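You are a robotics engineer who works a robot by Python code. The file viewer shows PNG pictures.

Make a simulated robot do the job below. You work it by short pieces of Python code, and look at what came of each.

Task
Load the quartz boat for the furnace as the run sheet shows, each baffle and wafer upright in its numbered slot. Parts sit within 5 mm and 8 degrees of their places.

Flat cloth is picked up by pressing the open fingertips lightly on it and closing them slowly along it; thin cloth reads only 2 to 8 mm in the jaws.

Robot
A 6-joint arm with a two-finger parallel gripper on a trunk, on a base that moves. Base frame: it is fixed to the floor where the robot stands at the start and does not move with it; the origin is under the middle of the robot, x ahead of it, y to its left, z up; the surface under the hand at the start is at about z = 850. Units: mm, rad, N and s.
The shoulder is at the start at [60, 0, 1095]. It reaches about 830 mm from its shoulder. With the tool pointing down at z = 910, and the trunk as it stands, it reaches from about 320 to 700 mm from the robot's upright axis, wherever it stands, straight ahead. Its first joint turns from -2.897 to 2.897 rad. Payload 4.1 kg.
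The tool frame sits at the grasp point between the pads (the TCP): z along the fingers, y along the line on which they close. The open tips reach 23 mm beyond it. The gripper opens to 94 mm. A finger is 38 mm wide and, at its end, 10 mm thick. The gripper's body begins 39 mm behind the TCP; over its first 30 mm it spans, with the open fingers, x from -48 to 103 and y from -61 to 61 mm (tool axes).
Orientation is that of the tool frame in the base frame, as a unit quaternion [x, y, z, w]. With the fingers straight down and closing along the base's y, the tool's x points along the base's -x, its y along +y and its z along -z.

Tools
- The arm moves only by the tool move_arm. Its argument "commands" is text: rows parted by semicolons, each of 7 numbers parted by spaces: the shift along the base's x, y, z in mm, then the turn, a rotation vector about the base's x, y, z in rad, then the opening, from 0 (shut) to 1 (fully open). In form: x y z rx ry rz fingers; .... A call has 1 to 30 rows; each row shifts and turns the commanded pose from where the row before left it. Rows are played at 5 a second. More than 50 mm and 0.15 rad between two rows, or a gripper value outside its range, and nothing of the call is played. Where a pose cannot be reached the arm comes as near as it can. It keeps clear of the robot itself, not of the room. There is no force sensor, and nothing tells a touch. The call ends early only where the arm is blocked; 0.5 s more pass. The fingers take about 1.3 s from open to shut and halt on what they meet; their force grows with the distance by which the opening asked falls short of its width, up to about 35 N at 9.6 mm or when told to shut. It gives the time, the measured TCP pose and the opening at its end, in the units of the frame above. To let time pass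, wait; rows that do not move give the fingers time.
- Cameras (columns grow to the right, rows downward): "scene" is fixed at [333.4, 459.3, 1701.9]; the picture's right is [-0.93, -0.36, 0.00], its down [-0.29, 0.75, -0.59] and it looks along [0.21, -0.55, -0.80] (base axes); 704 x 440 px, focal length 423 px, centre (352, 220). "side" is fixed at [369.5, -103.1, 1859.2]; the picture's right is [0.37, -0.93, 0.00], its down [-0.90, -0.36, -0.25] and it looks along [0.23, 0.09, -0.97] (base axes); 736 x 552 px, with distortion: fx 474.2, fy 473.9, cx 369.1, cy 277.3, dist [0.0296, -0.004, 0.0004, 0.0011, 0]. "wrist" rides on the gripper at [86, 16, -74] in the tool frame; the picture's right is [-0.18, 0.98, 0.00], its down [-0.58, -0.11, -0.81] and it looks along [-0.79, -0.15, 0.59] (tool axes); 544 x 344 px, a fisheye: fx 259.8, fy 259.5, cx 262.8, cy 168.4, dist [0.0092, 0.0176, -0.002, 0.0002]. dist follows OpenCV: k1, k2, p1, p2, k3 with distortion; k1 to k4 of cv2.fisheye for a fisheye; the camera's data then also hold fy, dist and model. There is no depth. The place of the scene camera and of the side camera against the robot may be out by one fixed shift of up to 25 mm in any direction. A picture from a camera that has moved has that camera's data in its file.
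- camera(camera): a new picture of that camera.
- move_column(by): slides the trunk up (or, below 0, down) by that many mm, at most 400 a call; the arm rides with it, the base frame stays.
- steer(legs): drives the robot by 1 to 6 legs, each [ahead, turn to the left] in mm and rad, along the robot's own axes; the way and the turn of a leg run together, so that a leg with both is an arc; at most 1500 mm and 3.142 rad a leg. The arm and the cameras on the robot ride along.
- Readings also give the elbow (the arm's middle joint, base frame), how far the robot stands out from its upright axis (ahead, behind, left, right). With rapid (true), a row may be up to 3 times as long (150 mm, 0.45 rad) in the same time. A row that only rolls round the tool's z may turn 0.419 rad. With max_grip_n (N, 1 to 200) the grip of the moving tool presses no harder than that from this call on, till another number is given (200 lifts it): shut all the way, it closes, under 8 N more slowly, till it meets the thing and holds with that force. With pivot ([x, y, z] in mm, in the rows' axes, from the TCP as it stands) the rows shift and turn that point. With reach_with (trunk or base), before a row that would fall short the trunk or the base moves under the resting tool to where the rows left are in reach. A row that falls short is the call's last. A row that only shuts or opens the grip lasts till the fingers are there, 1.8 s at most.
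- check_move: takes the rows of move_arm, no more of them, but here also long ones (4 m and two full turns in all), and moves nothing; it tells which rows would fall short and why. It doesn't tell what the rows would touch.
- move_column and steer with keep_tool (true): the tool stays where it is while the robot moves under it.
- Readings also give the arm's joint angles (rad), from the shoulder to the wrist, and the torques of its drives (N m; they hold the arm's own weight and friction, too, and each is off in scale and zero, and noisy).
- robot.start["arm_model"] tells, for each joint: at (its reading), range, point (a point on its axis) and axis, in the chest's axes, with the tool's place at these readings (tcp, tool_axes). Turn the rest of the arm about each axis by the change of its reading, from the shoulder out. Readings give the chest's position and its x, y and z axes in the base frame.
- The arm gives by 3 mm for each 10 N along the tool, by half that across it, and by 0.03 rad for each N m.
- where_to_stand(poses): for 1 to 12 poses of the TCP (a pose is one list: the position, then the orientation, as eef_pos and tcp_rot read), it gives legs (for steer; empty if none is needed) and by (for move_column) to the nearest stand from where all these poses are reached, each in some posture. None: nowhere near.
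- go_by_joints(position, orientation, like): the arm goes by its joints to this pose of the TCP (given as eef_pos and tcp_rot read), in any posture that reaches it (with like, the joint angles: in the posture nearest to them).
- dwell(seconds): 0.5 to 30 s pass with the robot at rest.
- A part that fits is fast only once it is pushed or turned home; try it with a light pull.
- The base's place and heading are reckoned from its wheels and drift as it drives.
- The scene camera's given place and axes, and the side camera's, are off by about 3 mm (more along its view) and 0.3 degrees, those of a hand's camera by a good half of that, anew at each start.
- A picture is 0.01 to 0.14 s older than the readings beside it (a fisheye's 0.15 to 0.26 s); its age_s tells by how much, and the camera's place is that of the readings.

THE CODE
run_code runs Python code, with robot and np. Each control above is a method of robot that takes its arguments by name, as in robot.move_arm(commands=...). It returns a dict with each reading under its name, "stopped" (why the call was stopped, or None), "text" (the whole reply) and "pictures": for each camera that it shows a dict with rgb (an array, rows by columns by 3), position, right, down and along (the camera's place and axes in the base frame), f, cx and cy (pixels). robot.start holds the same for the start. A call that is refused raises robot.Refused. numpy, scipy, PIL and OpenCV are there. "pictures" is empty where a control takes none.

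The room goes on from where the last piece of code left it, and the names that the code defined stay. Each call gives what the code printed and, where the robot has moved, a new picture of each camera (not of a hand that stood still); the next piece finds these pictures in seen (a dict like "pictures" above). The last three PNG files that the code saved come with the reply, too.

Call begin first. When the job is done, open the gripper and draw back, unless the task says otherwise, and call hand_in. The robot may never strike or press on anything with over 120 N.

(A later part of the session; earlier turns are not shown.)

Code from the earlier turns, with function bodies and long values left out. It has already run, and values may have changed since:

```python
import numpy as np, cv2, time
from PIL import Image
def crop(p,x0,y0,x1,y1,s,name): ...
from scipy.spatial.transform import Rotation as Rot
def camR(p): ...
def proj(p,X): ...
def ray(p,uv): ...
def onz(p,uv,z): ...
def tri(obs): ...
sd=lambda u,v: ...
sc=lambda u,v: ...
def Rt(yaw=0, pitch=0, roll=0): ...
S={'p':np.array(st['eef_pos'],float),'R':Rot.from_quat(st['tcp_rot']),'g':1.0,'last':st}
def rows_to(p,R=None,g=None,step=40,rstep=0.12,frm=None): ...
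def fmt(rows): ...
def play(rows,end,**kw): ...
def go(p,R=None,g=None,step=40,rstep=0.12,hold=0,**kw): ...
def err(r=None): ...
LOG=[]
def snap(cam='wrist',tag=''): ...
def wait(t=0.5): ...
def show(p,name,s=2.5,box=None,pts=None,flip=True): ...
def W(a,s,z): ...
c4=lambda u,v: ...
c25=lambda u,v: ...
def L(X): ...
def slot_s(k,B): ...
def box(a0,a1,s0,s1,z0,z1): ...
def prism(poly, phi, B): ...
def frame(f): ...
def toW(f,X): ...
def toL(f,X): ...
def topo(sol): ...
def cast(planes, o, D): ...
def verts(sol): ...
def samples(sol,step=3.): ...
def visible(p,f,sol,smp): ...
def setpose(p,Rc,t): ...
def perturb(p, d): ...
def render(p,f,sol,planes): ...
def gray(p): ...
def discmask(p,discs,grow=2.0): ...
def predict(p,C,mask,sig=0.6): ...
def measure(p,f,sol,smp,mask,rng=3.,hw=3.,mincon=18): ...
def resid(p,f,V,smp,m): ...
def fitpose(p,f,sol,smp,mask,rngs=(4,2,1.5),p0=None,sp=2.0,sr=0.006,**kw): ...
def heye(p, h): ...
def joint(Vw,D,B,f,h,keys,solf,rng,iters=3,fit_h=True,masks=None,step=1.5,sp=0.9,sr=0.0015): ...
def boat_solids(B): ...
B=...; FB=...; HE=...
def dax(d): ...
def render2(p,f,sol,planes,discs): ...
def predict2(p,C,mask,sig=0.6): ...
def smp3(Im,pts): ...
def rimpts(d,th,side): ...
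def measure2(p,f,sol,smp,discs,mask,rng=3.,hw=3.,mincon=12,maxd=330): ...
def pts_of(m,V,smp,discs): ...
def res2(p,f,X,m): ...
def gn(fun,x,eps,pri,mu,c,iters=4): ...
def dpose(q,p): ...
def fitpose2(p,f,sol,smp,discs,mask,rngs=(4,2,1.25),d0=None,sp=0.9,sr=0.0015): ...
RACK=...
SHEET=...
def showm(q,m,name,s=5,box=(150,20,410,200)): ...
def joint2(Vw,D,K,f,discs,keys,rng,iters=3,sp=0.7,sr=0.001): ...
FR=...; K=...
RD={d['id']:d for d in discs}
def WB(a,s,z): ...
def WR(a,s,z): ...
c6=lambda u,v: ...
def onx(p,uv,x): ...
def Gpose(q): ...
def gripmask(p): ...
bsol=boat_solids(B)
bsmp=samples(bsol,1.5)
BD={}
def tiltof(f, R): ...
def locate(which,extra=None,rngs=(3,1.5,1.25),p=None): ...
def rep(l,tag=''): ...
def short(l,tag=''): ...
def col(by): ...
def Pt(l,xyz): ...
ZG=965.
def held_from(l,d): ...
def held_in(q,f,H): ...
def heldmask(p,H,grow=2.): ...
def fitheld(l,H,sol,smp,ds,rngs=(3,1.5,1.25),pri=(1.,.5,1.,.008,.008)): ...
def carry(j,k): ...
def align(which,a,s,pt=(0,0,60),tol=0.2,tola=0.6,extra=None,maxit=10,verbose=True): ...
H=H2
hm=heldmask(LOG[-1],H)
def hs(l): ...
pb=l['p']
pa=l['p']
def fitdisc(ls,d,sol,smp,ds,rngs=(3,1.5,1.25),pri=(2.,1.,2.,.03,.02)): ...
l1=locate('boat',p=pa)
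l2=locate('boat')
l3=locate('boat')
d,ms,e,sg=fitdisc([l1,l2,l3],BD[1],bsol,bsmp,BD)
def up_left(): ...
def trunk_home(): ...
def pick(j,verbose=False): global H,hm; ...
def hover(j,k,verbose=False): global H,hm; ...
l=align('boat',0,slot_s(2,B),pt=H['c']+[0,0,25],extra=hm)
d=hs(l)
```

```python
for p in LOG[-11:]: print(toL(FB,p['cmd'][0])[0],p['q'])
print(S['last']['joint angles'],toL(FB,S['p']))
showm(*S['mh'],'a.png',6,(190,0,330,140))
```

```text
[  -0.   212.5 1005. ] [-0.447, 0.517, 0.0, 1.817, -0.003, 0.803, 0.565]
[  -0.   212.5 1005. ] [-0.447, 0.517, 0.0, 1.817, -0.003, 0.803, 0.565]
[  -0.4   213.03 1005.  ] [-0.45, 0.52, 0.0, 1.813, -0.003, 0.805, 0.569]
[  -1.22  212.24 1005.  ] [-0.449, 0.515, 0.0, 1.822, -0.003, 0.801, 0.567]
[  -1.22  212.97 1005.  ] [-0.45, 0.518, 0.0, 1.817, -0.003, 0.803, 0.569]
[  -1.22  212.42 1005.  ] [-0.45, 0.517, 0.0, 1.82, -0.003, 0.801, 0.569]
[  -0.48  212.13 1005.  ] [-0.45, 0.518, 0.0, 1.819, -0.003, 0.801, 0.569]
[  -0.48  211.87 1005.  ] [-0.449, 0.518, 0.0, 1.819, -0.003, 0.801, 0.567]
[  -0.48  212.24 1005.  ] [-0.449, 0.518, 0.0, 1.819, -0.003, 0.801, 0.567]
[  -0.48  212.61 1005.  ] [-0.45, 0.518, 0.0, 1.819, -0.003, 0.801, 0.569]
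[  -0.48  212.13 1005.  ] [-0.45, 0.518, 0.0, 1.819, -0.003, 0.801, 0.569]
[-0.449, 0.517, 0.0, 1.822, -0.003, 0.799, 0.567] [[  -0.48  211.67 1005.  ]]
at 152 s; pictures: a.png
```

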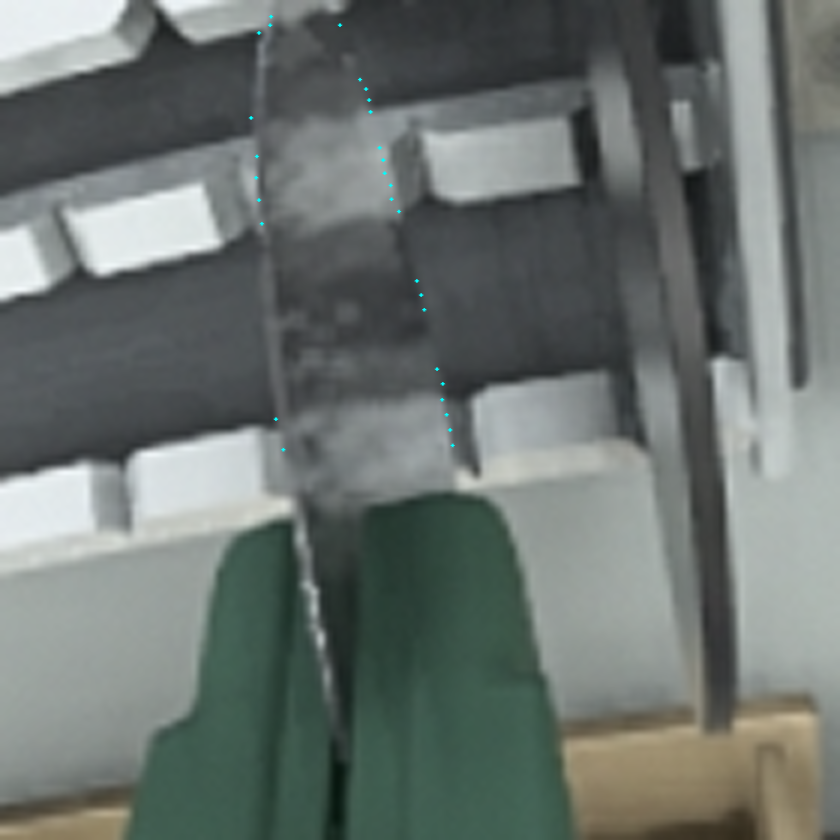

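```python
rg=np.random.default_rng(0)
def align(which,a,s,pt=(0,0,60),tol=0.22,tola=0.7,extra=None,maxit=16,verbose=True):
    Rf,_=frame(FB if which=='boat' else FR)
    for it in range(maxit):
        l=locate(which,extra); X=Pt(l,pt); e=np.array([a-X[0],s-X[1],0]); l['err']=e.copy(); l['X']=X; l['it']=it
        if verbose: print('  ',which,'err',e[:2],'z %.2f'%l['g'][2],'tilt',np.round(l['tilt'],1),l['e'])
        if l['e'][0]<400 or l['e'][1]>0.4 or np.abs(e).max()>6: raise RuntimeError('doubtful fit %s %s'%(l['e'],e))
        rot=np.array([-l['tilt'][0] if abs(l['tilt'][0])>3.5 else 0,0,-l['tilt'][2] if abs(l['tilt'][2])>4.5 else 0])/1000
        if abs(e[1])<tol+0.015*it and abs(e[0])<tola+0.02*it and not rot.any(): return l
        rad=Rf.T@np.r_[S['p'][:2]-[60,0],0]; rad/=np.linalg.norm(rad)
        if abs(e[0])<tola*0.7:
            t=e[1]/rad[1] if abs(rad[1])>0.15 else 99
            if abs(e[0]-t*rad[0])<tola and it%2: e=rad*t
            else: e[0]=0
        if it>=4 and it%3==1: e[2]=rg.choice([-1,1])*1.5
        dR=Rot.from_rotvec(Rf@rot); arm=l['R']@np.array(pt,float)
        go(S['p']+Rf@e*0.8-(dR.apply(arm)-arm),dR*S['R'])
    raise RuntimeError('no alignment')
l=align('boat',0,slot_s(2,B),pt=H['c']+[0,0,25],extra=hm); d=hs(l)
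col(round(940-d['c'][2],1)); l=locate('boat',hm); d=hs(l)
showm(l['q'],l['m'],'b.png',2.5,(0,0,544,240))
```

```text
boat err [0.79 0.77] z 1002.01 tilt [-0.5 -3.1 -1.7] (2586, 0.16)
   boat err [-0.15  0.15] z 1002.75 tilt [-1.2 -2.4 -1.9] (2639, 0.16)
disc [  0.09 212.38 960.45] lean -0.8 yaw 0.1 pitch -2.4 (2639, 0.16) tq [-0.1, -15.02, -0.08, -5.61, 0.09, -0.06, -0.06]
disc [ -0.15 212.43 939.43] lean -0.2 yaw 0.3 pitch -3.2 (2795, 0.16) tq [-0.17, -15.08, -0.21, -5.31, 0.11, -0.02, -0.06]
at 155 s; pictures: scene, wrist, side, b.png
```

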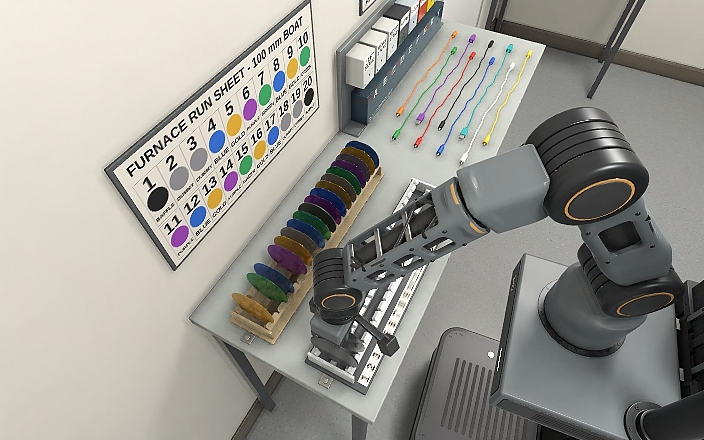

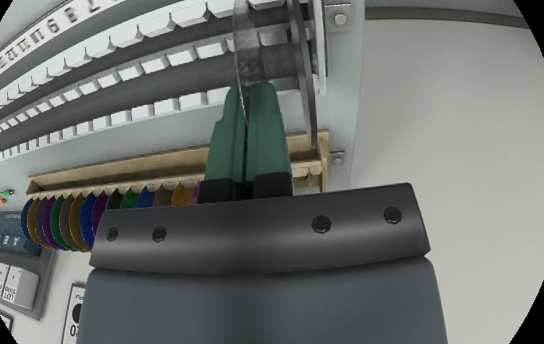

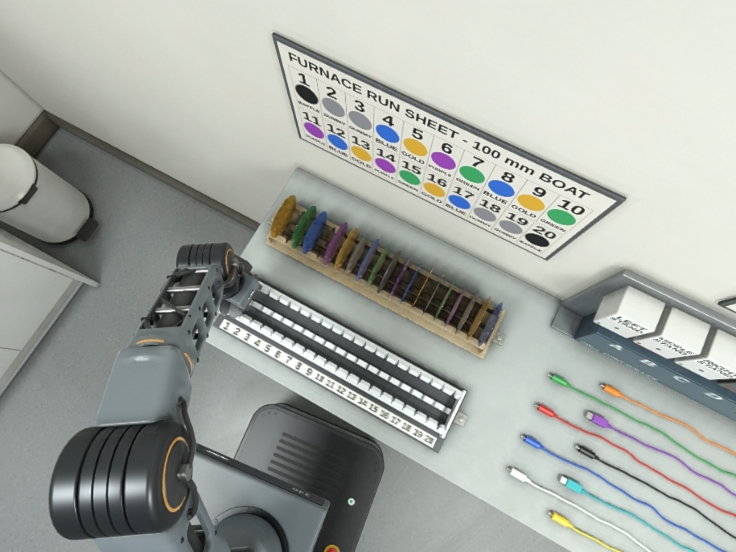

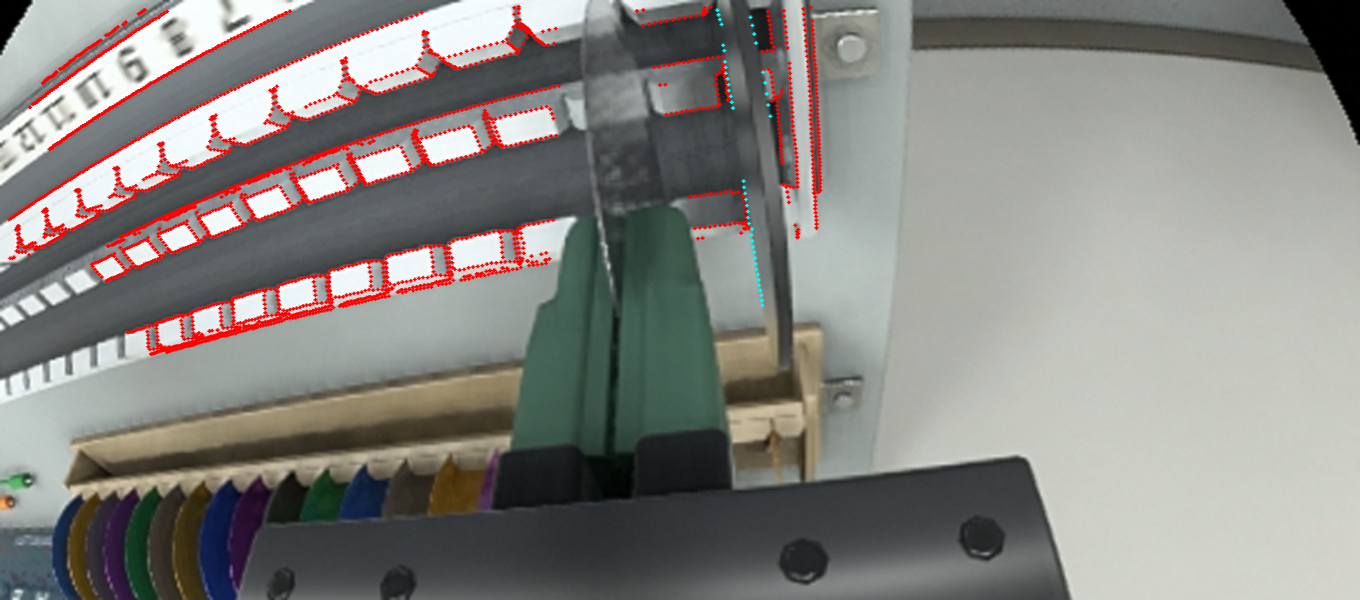

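```python
for by in(-6,-4,-3,-2):
    z0=d['c'][2]; col(by); l=locate('boat',hm); d=hs(l)
    assert abs(d['c'][2]-z0-by)<0.8
col(round(922.7-d['c'][2],1)); l=locate('boat',hm); d=hs(l)
H3,m,e,sg=fitheld(l,H,bsol,bsmp,BD); print(H3,e)
show(l['p'],'a.png',6,(190,0,330,140))
```

```text
disc [  0.5  211.61 933.73] lean -0.3 yaw -0.2 pitch -2.4 (2716, 0.15) tq [-0.03, -15.04, 0.18, -5.46, 0.11, -0.04, -0.06]
disc [  0.44 211.82 929.73] lean 0.1 yaw 0.0 pitch -2.3 (2724, 0.14) tq [0.12, -15.02, -0.14, -5.45, 0.13, -0.01, -0.07]
disc [  0.55 212.01 926.57] lean -0.8 yaw -0.5 pitch -2.6 (2779, 0.14) tq [0.12, -14.64, -0.06, -5.82, 0.13, -0.03, -0.05]
disc [  0.31 212.12 924.39] lean -0.6 yaw 0.0 pitch -2.5 (2741, 0.16) tq [0.02, -15.07, -0.04, -5.58, 0.14, -0.07, -0.08]
disc [  0.41 212.29 922.83] lean -0.6 yaw -0.3 pitch -2.2 (2767, 0.15) tq [0.03, -15.18, -0.14, -5.4, 0.1, -0.02, -0.08]
{'c': array([ 0.45, -0.37, 42.34]), 'lean': np.float64(0.0009320474035702549), 'yaw': np.float64(-0.003085024232232301), 't': 0.6, 'id': 'held'} (31, 0.18)
at 160 s; pictures: scene, wrist, side, a.png
```

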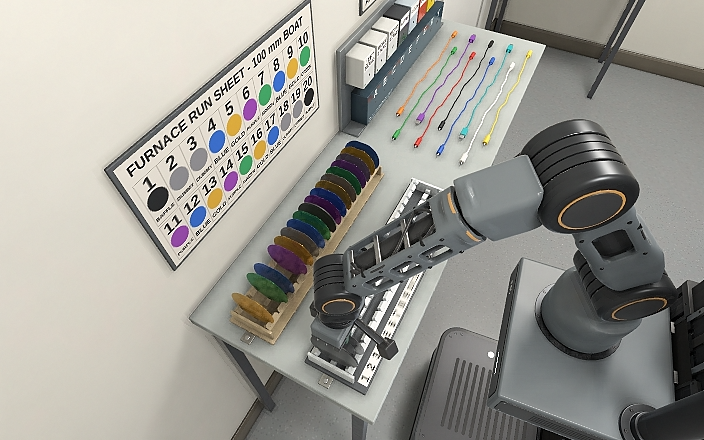

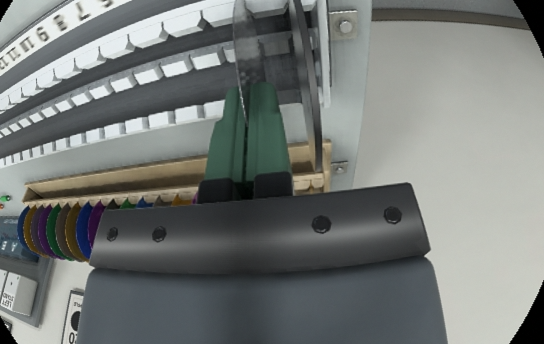

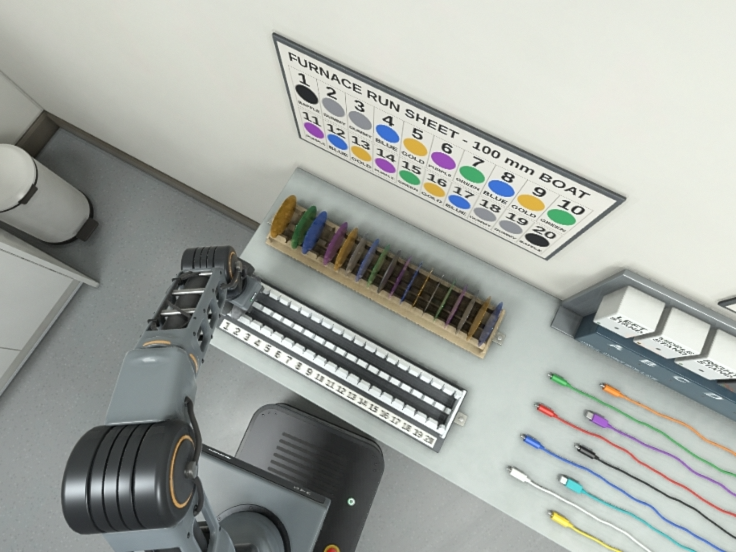

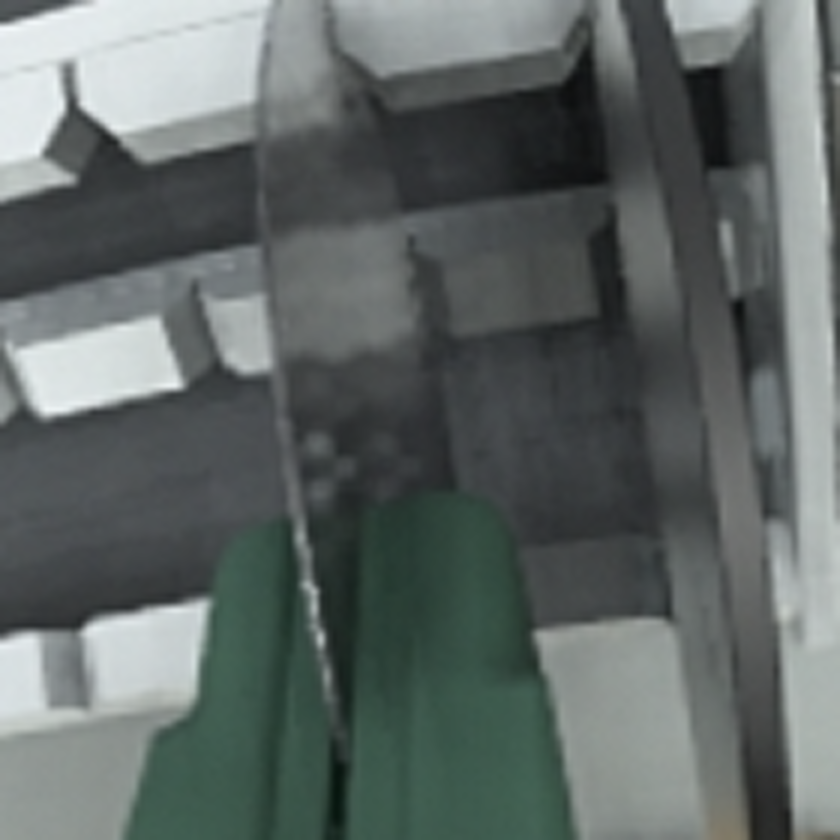

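```python
def release(k,t,extra_view=True):
    go(S['p'],g=0.15,hold=1); w=S['last']['width']; assert 12<w<16,w
    BD[k]=dict(c=np.array([0,slot_s(k,B),922.]),lean=0.,yaw=0.,t=t,id=k,excl=0.7)
    l1=locate('boat'); col(up_left()-25); l2=locate('boat')
    go([*S['p'][:2],1026],step=25); go(WB(-45,slot_s(k,B)-75,1026),step=35); l3=locate('boat')
    d,ms,e,sg=fitdisc([l1,l2,l3],BD[k],bsol,bsmp,BD); S['mv']=(l3['q'],ms[2])
    print('placed',k,SHEET[k-1],'off',d['c']-[0,slot_s(k,B),922],'lean %.1f yaw %.1f deg'%(np.degrees(d['lean']),np.degrees(d['yaw'])),e)
    if e[0]<40 or e[1]>0.4 or np.abs(d['c']-[0,slot_s(k,B),922]).max()>1.6: raise RuntimeError('check the placed disc')
    BD[k]=d
release(2,0.6)
showm(*S['mv'],'a.png',4,(240,0,500,200))
```

```text
placed 2 dummy off [-0.29 -0.36  0.34] lean 0.3 yaw 0.1 deg (125, 0.13)
at 166 s; pictures: scene, wrist, side, a.png
```

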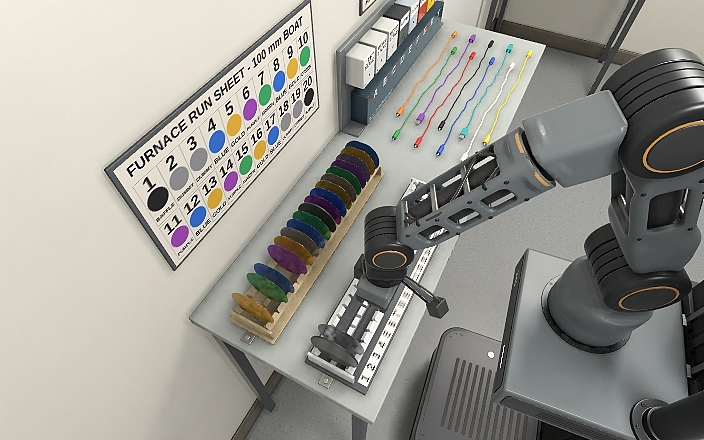

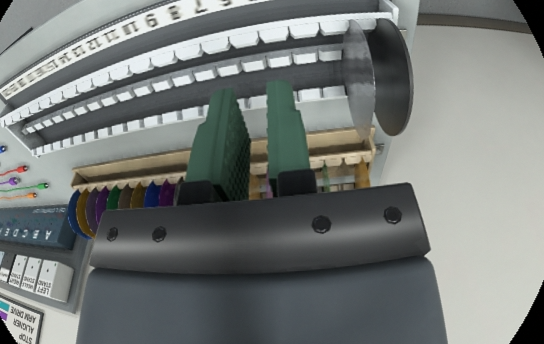

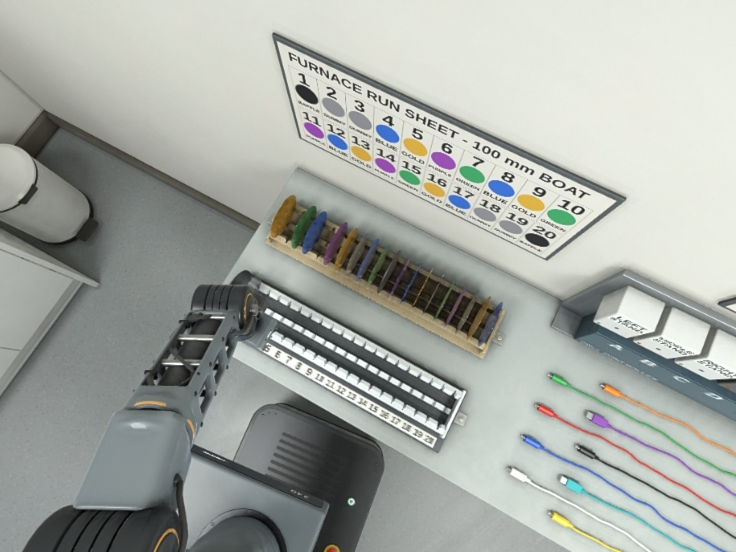

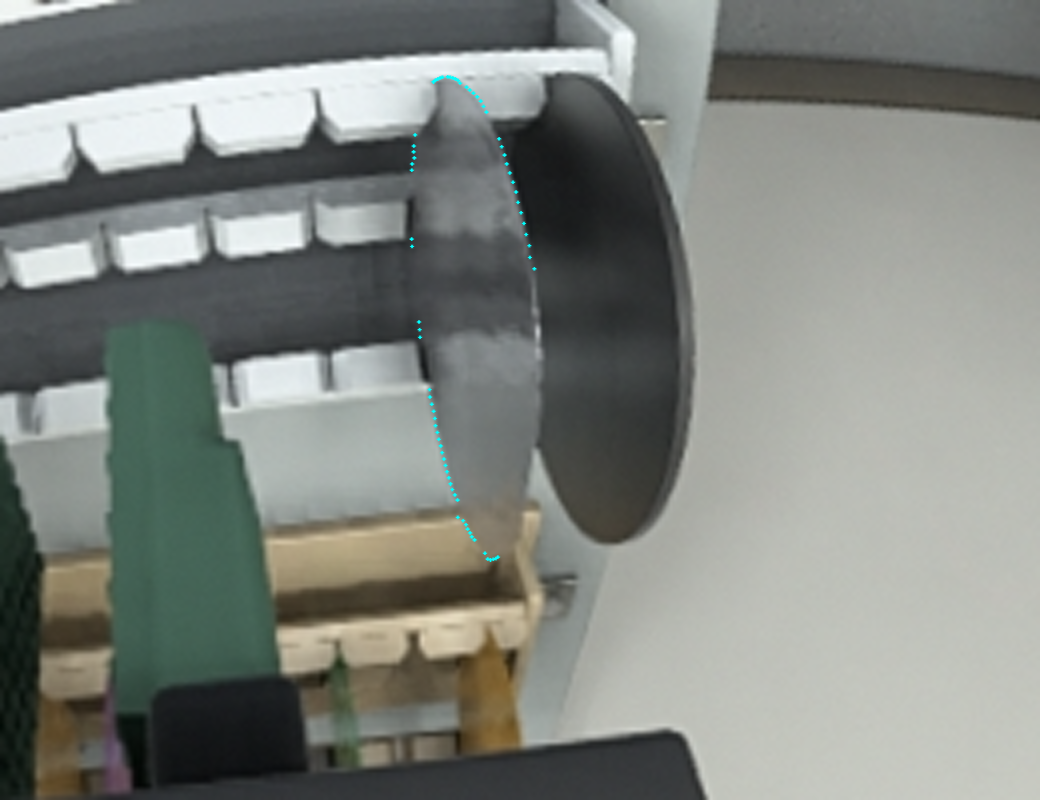

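```python
def insert(k):
    s=slot_s(k,B); pt=H['c']+[0,0,25]
    l=align('boat',0,s,pt=pt,extra=hm,verbose=False); its=[l['it']]; d=held_in(l['q'],FB,H)
    col(round(942-d['c'][2],1)); l=locate('boat',hm); X=Pt(l,pt)
    if abs(X[1]-s)>0.4 or abs(X[0])>1.0:
        l=align('boat',0,s,pt=pt,extra=hm,verbose=False); its.append(l['it'])
    d=held_in(l['q'],FB,H); tr=[]
    for z in(935,930,926,922.7):
        z0=d['c'][2]; by=round(z-z0,1); col(by); l=locate('boat',hm,rngs=(3,1.25)); d=held_in(l['q'],FB,H); tr.append(np.round(d['c']-[0,s,0],1).tolist())
        if abs(d['c'][2]-z0-by)>0.9 or abs(d['c'][1]-s)>1.2: print(tr); raise RuntimeError('does not follow')
    H3,m,e,sg=fitheld(l,H,bsol,bsmp,BD)
    print('insert',k,'its',its,tr,'slip',H3['c']-H['c'],e); S['pin']=l['p']
    if np.abs(H3['c']-H['c']).max()>1.5: raise RuntimeError('disc moved in the fingers')
PLAN={1:2,2:5,3:8,4:4,5:1,6:6,7:3,8:9,9:7,10:10,11:12,12:13,13:14,14:17,15:16,16:19,17:20,18:15,19:18,20:11}
assert all(SHEET[k-1]==RACK[j-1] for k,j in PLAN.items()) and sorted(PLAN.values())==list(range(1,21))
def strip(): return np.hstack([show(S['pheld'],None,2,(190,0,320,170)),show(S['mh'][0],None,2,(190,0,320,170)),show(S['pin'],None,2,(190,0,320,170)),show(S['mv'][0],None,2,(270,0,470,170))])
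def cycle(k):
    t0=time.time(); j=PLAN[k]; pick(j); hover(j,k); insert(k); release(k,H['t']); print('  took %.0f s'%(time.time()-t0)); return strip()
Image.fromarray(cycle(3)).save('a.png')
```

```text
pick 8 dummy it 2 ds -0.20 -> -0.09 z 964.7 c [ 0.64  0.11 43.05] tilt [-1.2 -2.3 -2.9] w 0.0 (1210, 0.15)
held [ 0.79 -0.29 43.05] lean -0.6 yaw -1.2 (28, 0.13) w 0.0
insert 3 its [5] [[-0.4, 0.5, 934.9], [-0.6, 0.4, 929.7], [-0.3, 0.2, 926.3], [-0.5, 0.2, 922.5]] slip [-0.04 -0.05 -0.03] (21, 0.1)
placed 3 dummy off [-0.24  0.39  0.16] lean -0.2 yaw 0.2 deg (112, 0.14)
  took 128 s
at 199 s; pictures: scene, wrist, side, a.png
```

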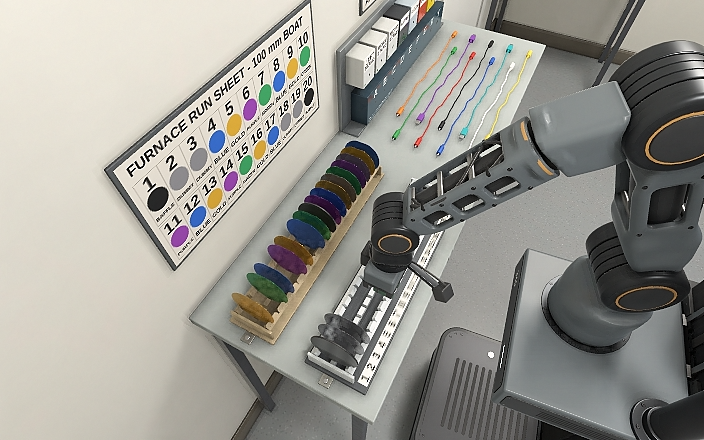

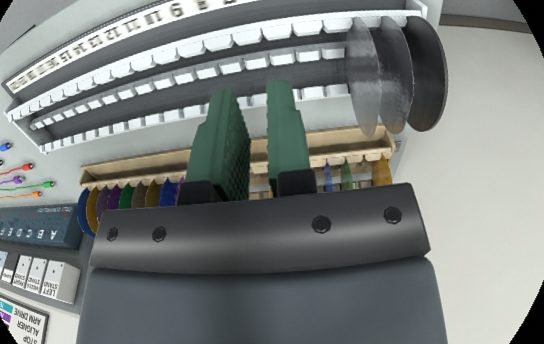

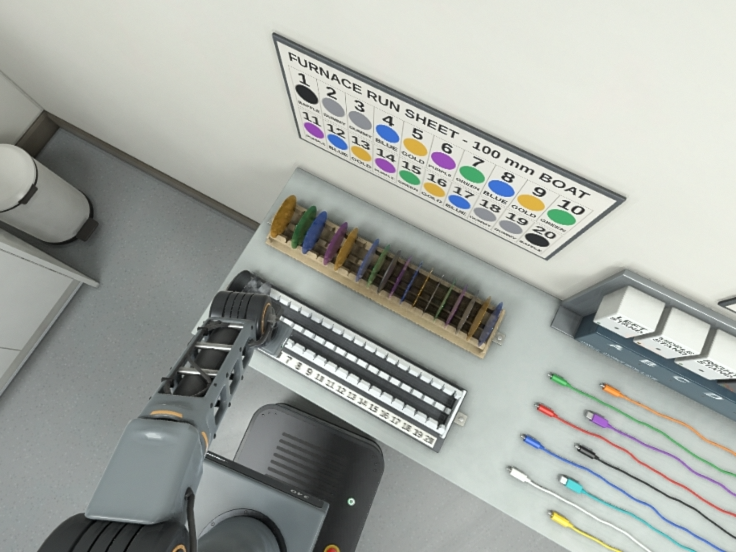

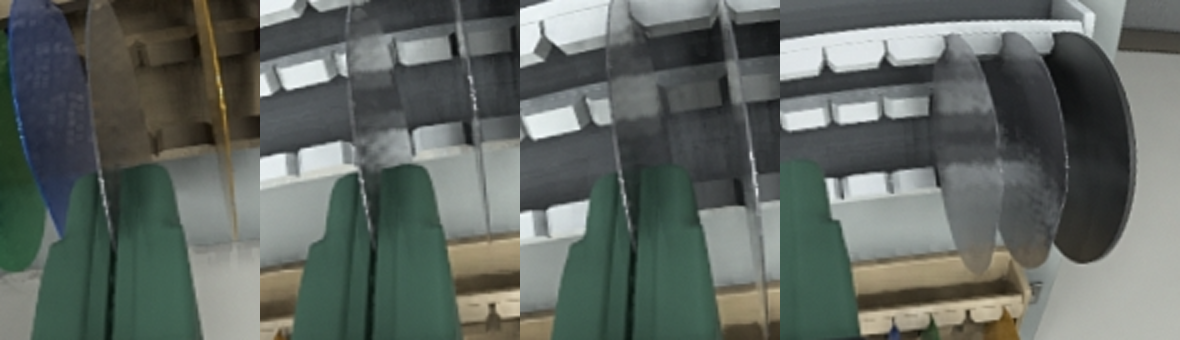

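```python
Image.fromarray(np.vstack([cycle(k) for k in(4,5)])).save('a.png')
```

```text
pick 4 blue it 2 ds 0.26 -> 0.39 z 965.1 c [ 0.38 -0.1  43.7 ] tilt [-1.9 -1.5 -2.1] w 0.0 (1177, 0.16)
held [ 0.42 -0.3  43.65] lean -0.1 yaw -3.4 (42, 0.29) w 0.0
insert 4 its [2, 3] [[0.5, 0.2, 935.5], [0.4, 0.3, 929.8], [0.4, 0.4, 926.3], [0.6, 0.5, 922.6]] slip [ 0.04 -0.01  0.02] (26, 0.12)
placed 4 blue off [-0.28  0.55  0.01] lean -0.2 yaw 0.0 deg (138, 0.13)
  took 133 s
pick 1 gold it 5 ds 0.39 -> 0.42 z 964.7 c [ 1.05 -0.45 42.96] tilt [-2.7 -3.5 -1.6] w 0.0 (975, 0.17)
held [ 1.7  -0.35 43.05] lean -0.9 yaw -4.5 (45, 0.18) w 0.0
insert 5 its [2] [[-0.0, -0.1, 934.9], [0.3, -0.3, 929.8], [0.4, -0.1, 926.3], [0.4, -0.0, 922.7]] slip [-0.04 -0.02  0.  ] (33, 0.16)
placed 5 gold off [-0.27  0.58  0.37] lean -0.9 yaw 0.2 deg (148, 0.17)
  took 126 s
at 266 s; pictures: scene, wrist, side, a.png
```

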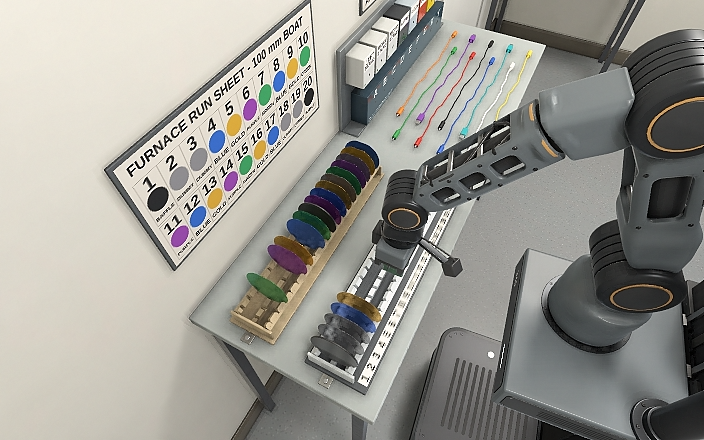

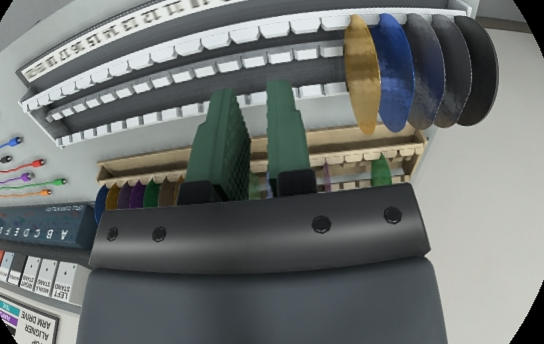

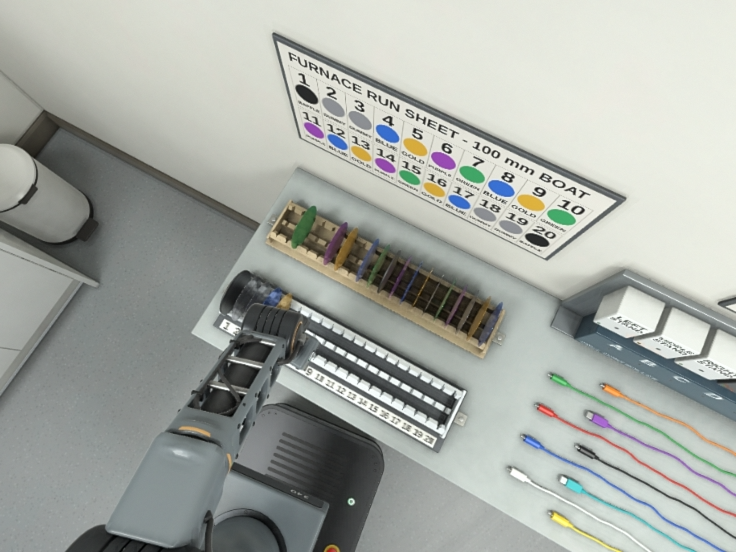

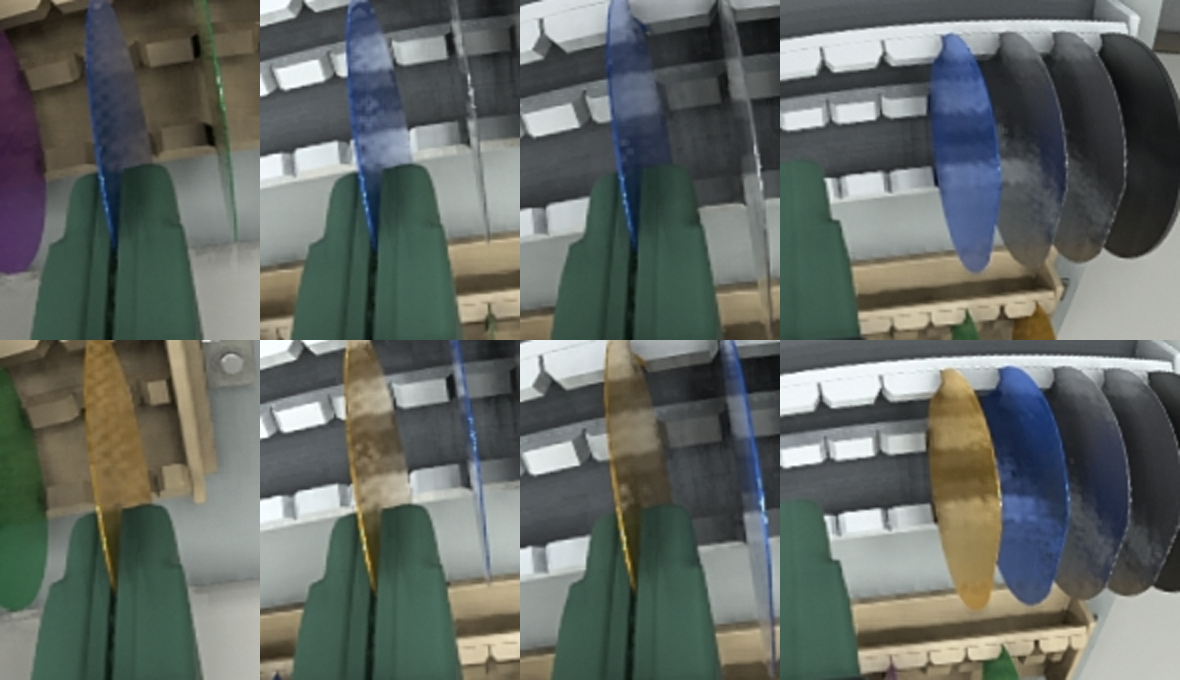

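```python
Image.fromarray(np.vstack([cycle(k) for k in(6,7)])).save('a.png')
```

```text
pick 6 purple it 15 ds 0.32 -> 0.48 z 965.2 c [-1.21 -0.38 43.58] tilt [ 2.6  4.5 -1.3] w 0.0 (1512, 0.18)
held [-0.95 -0.25 43.64] lean -2.7 yaw -0.6 (44, 0.24) w 0.0
insert 6 its [2] [[0.4, 0.1, 934.8], [0.6, 0.3, 929.9], [0.5, 0.4, 926.4], [0.1, 0.4, 922.4]] slip [ 0.03 -0.07 -0.01] (32, 0.11)
placed 6 purple off [-0.26  0.47  0.29] lean -0.2 yaw 0.2 deg (134, 0.15)
  took 177 s
pick 3 green it 2 ds 0.29 -> 0.46 z 964.6 c [ 0.02  0.02 43.04] tilt [ 1.6  2.  -1.3] w 0.1 (1511, 0.19)
held [ 0.37 -0.21 43.15] lean -2.7 yaw 0.3 (39, 0.21) w 0.1
insert 7 its [1] [[-0.6, -0.0, 934.9], [-0.6, 0.0, 930.0], [-0.5, 0.3, 926.6], [-0.5, 0.2, 922.4]] slip [ 0.06 -0.1  -0.01] (26, 0.12)
placed 7 green off [-0.21  0.29  0.15] lean -0.3 yaw 0.2 deg (136, 0.12)
  took 111 s
at 338 s; pictures: scene, wrist, side, a.png
```

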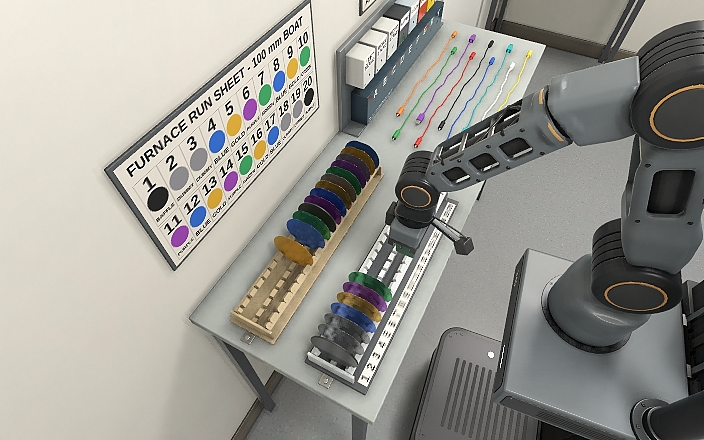

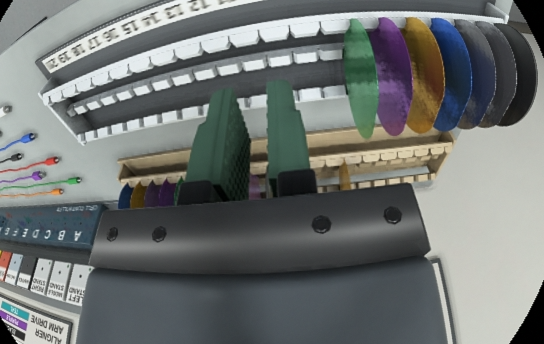

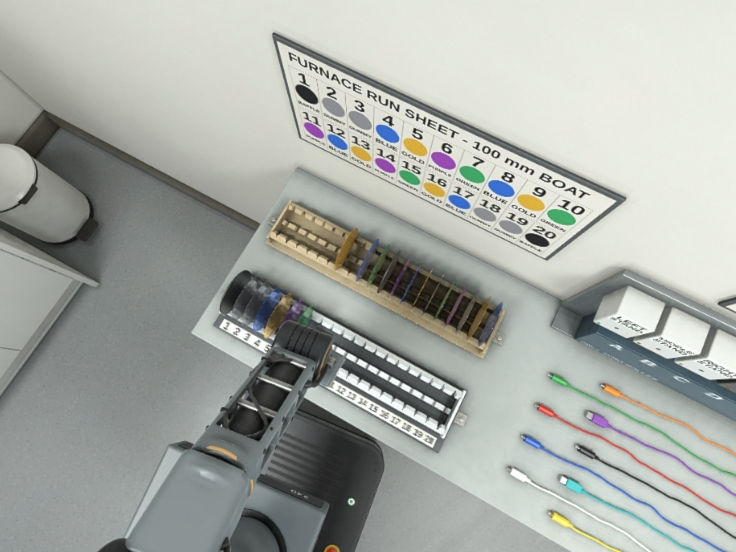

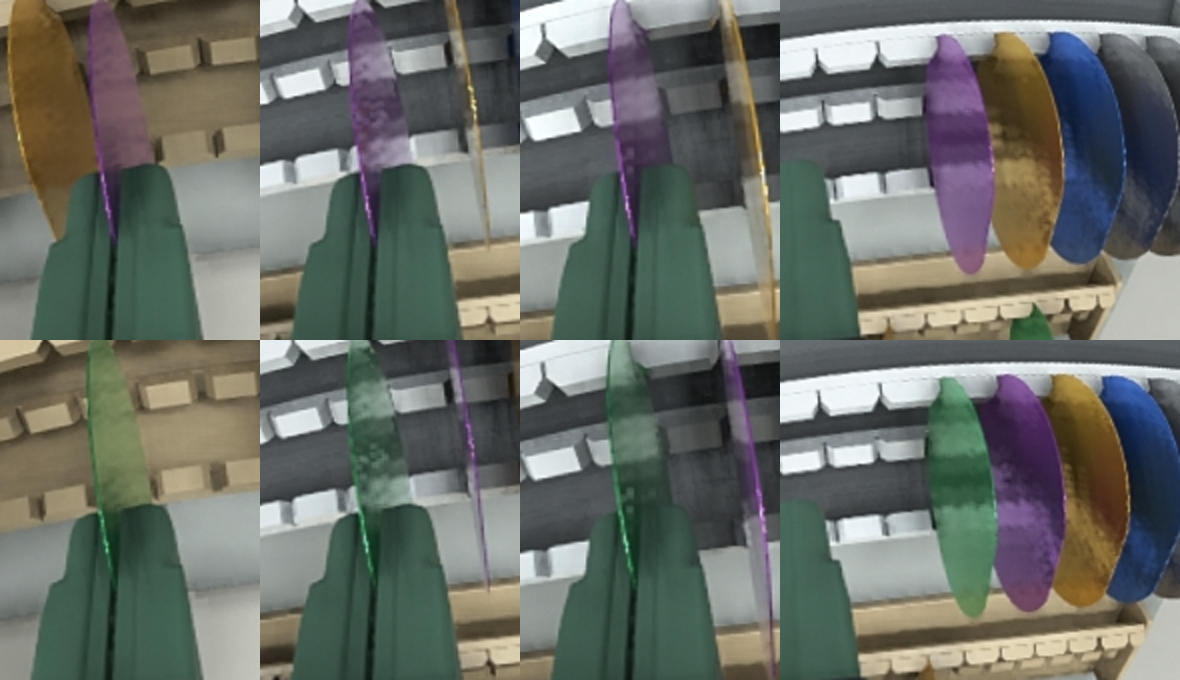

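```python
nv=[]
for a,s,z in [(-110,180,1030),(-50,170,1026),(0,175,1007),(0,187,975),(0,187,1026),(-30,30,1026),(-30,-200,1026)]:
    go(WR(a,s,z),Rt(FR[2]),step=30); wait(0.5); nv.append(heye(snap(tag='rack2'),HE))
K2={**K,**{k:B[k] for k in('zc','phi','ht','hs','hr','r0','zp')}}; f2=FR.copy(); ds=list(RD.values())
s2=boat_solids(K2); m2=samples(s2,1.5)
DN=np.array([fitpose2(p,f2,s2,m2,ds,gripmask(p))[1] for p in nv])
for rng in(2,1.5,1.25):
    DN,K2,f2,ds,stat=joint2(nv,DN,K2,f2,ds,['p0','p1','hp','Lp','Le','te','zc','zp','hr','ht','hs','cw','g','wt'],rng); print(stat)
print({k:(round(float(v),2) if k!='wide' else v) for k,v in K2.items()}); print(f2[:2],f2[2]*1000,toL(FR,[*f2[:2],0])); print(np.c_[DN[:,:3],DN[:,3:]*1000])
print([(d['id'],round(d['c'][1]-slot_s(d['id'],K),2),round(d['lean']*1000)) for d in ds],ds[0]['c'])
```

```text
[(1514, 0.14), (2030, 0.14), (1687, 0.12), (1743, 0.13), (1720, 0.13), (2449, 0.14), (1289, 0.18)]
[(1530, 0.14), (2022, 0.13), (1680, 0.11), (1743, 0.12), (1709, 0.12), (2504, 0.13), (1299, 0.16)]
[(1511, 0.14), (2003, 0.12), (1651, 0.1), (1740, 0.12), (1680, 0.12), (2472, 0.13), (1319, 0.16)]
{'zc': 919.26, 'phi': 0.92, 'ht': 10.67, 'hs': 6.39, 'cw': 3.08, 'wt': 5.06, 'hr': 3.89, 'g': 1.07, 'gb': 3.58, 'pitch': 25.0, 'Le': 251.85, 'te': 5.18, 'we': 49.94, 'ze': 891.26, 'zp': 859.57, 'p0': -55.92, 'p1': 54.48, 'Lp': 264.25, 'r0': 48.71, 'hp': 6.23, 'wide': (2, 11)}
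[629.12 -34.74] -113.94392235929307 [[ 0.17 -1.    0.  ]]
[[-0.85  0.2   0.12 -0.21  0.78  0.12]
 [-0.7  -0.37 -0.52 -0.46  0.46  1.46]
 [-0.84  0.51 -0.27  0.    0.62  0.02]
 [ 0.21  0.12  0.83 -0.32  0.39 -0.2 ]
 [ 0.69  0.97  0.32  0.31 -0.11 -0.07]
 [ 1.25 -0.87 -0.14 -0.45 -0.07 -0.37]
 [ 0.25 -0.58 -0.89  0.96  0.19 -1.69]]
[(7, np.float64(-0.2), 1), (9, np.float64(-0.37), -1), (10, np.float64(-0.24), 4), (11, np.float64(-0.08), 4), (12, np.float64(0.09), -8), (13, np.float64(-0.25), -1), (14, np.float64(0.13), -9), (15, np.float64(0.15), -8), (16, np.float64(0.15), -3), (17, np.float64(0.15), -7), (18, np.float64(0.01), -4), (19, np.float64(-0.02), -1), (20, np.float64(0.17), -9)] [  0.    87.3  922.08]
at 350 s; pictures: scene, wrist, side
```

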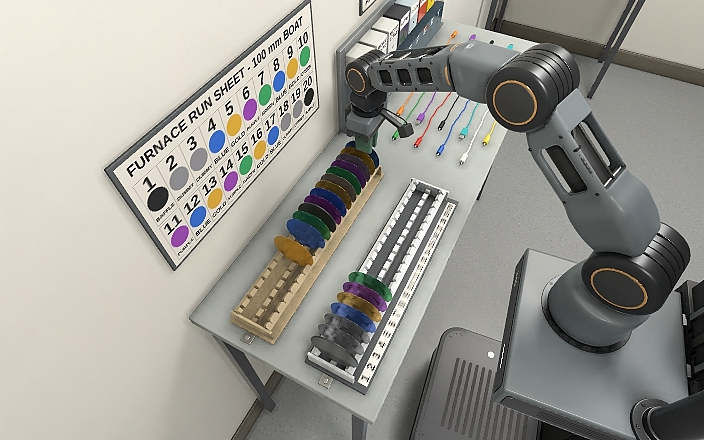

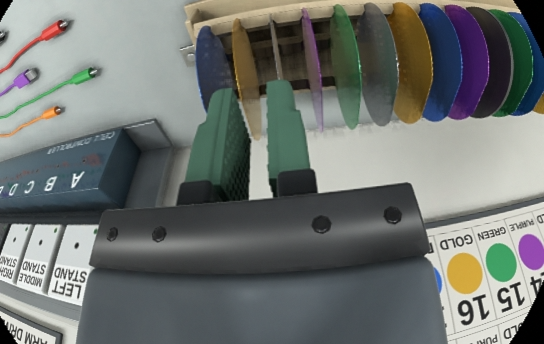

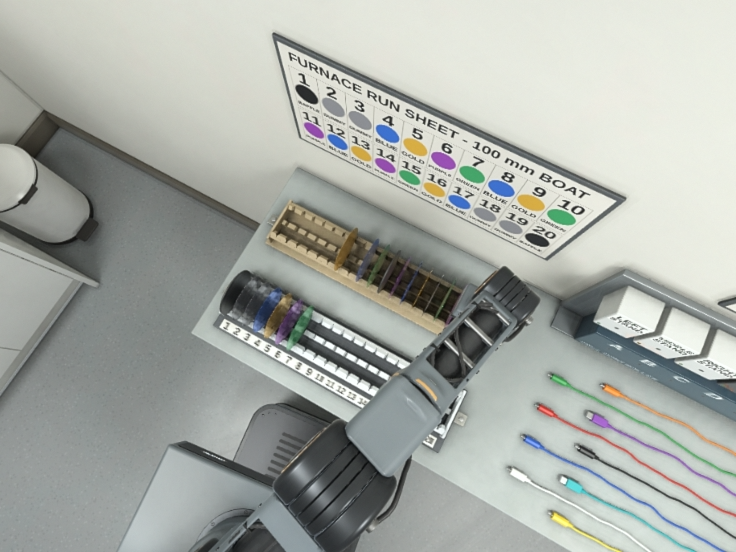

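```python
K=K2; FR=f2; RD={d['id']:{**d,'excl':0.5} for d in ds}; ksol=boat_solids(K); ksmp=samples(ksol,1.5)
Image.fromarray(np.vstack([cycle(k) for k in(8,9)])).save('a.png')
```

```text
pick 9 blue it 3 ds 0.13 -> 0.20 z 964.5 c [ 0.43 -0.5  42.48] tilt [-0.2  1.  -2.6] w 0.0 (1619, 0.12)
held [ 0.77 -0.32 42.52] lean -1.3 yaw -1.5 (48, 0.2) w 0.0
insert 8 its [2] [[-0.2, -0.2, 934.9], [-0.1, -0.2, 930.1], [-0.1, -0.2, 926.5], [-0.1, -0.1, 922.3]] slip [-0.24 -0.12 -0.12] (39, 0.18)
placed 8 blue off [-0.1   0.06  0.07] lean 0.2 yaw 0.1 deg (143, 0.14)
  took 123 s
pick 7 gold it 1 ds 0.11 -> 0.21 z 964.1 c [-0.78 -0.3  42.03] tilt [-0.2  1.5 -2.5] w 0.0 (1956, 0.14)
held [-0.63 -0.35 41.97] lean -1.6 yaw -1.8 (45, 0.2) w 0.0
insert 9 its [2, 1] [[-0.0, 0.1, 935.3], [-0.1, 0.1, 929.2], [-0.1, 0.3, 926.2], [0.1, 0.2, 923.0]] slip [ 0.01 -0.02  0.  ] (36, 0.17)
placed 9 gold off [-0.23  0.37  0.41] lean -0.1 yaw 0.2 deg (148, 0.15)
  took 122 s
at 411 s; pictures: scene, wrist, side, a.png
```

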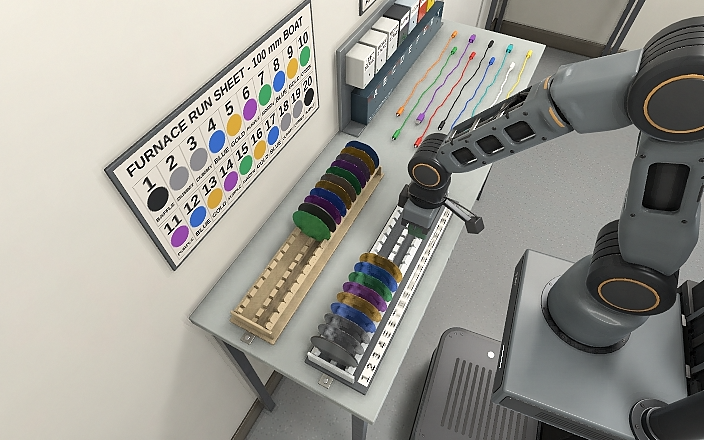

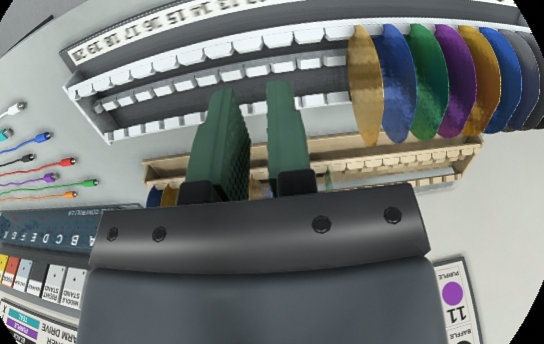

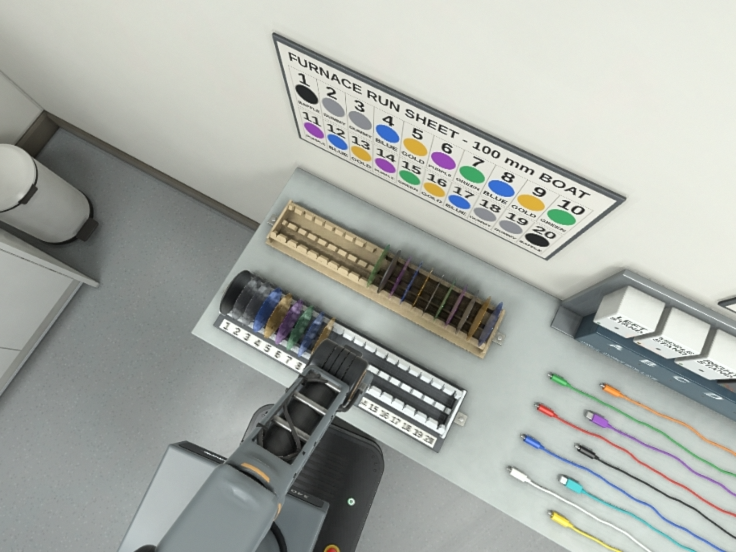

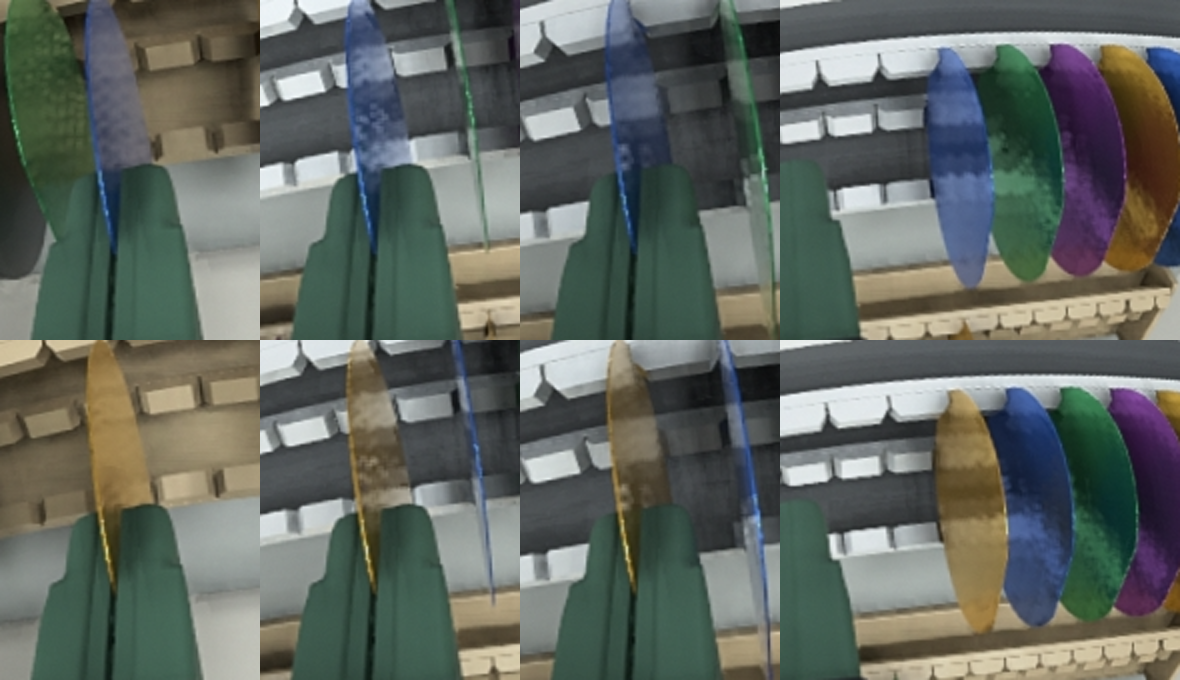

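```python
Image.fromarray(np.vstack([cycle(k) for k in(10,11)])).save('a.png')
```

```text
pick 10 green it 2 ds -0.12 -> 0.01 z 964.4 c [-0.02 -0.13 42.47] tilt [-1.   0.7 -2.6] w 0.1 (1888, 0.11)
held [ 0.23 -0.33 42.46] lean -1.7 yaw -1.2 (35, 0.18) w 0.1
insert 10 its [0] [[-0.6, -0.2, 934.7], [-0.6, -0.2, 929.9], [-0.5, -0.2, 926.0], [-0.6, -0.1, 923.2]] slip [ 0.   -0.02  0.01] (32, 0.09)
placed 10 green off [-0.18 -0.14  0.17] lean 0.3 yaw 0.2 deg (125, 0.13)
  took 105 s
pick 12 purple it 14 ds -0.31 -> -0.22 z 964.5 c [ 0.91  0.39 42.45] tilt [-0.6  0.3 -2.1] w 0.0 (1757, 0.13)
held [ 1.16 -0.31 42.45] lean -1.1 yaw -1.9 (41, 0.26) w 0.0
insert 11 its [8] [[0.1, -0.3, 935.2], [-0.1, -0.3, 930.0], [-0.2, -0.3, 925.7], [-0.1, -0.2, 922.5]] slip [ 0.06 -0.03  0.03] (36, 0.15)
placed 11 purple off [-0.26 -0.4   0.39] lean 0.6 yaw 0.2 deg (127, 0.17)
  took 206 s
at 485 s; pictures: scene, wrist, side, a.png
```

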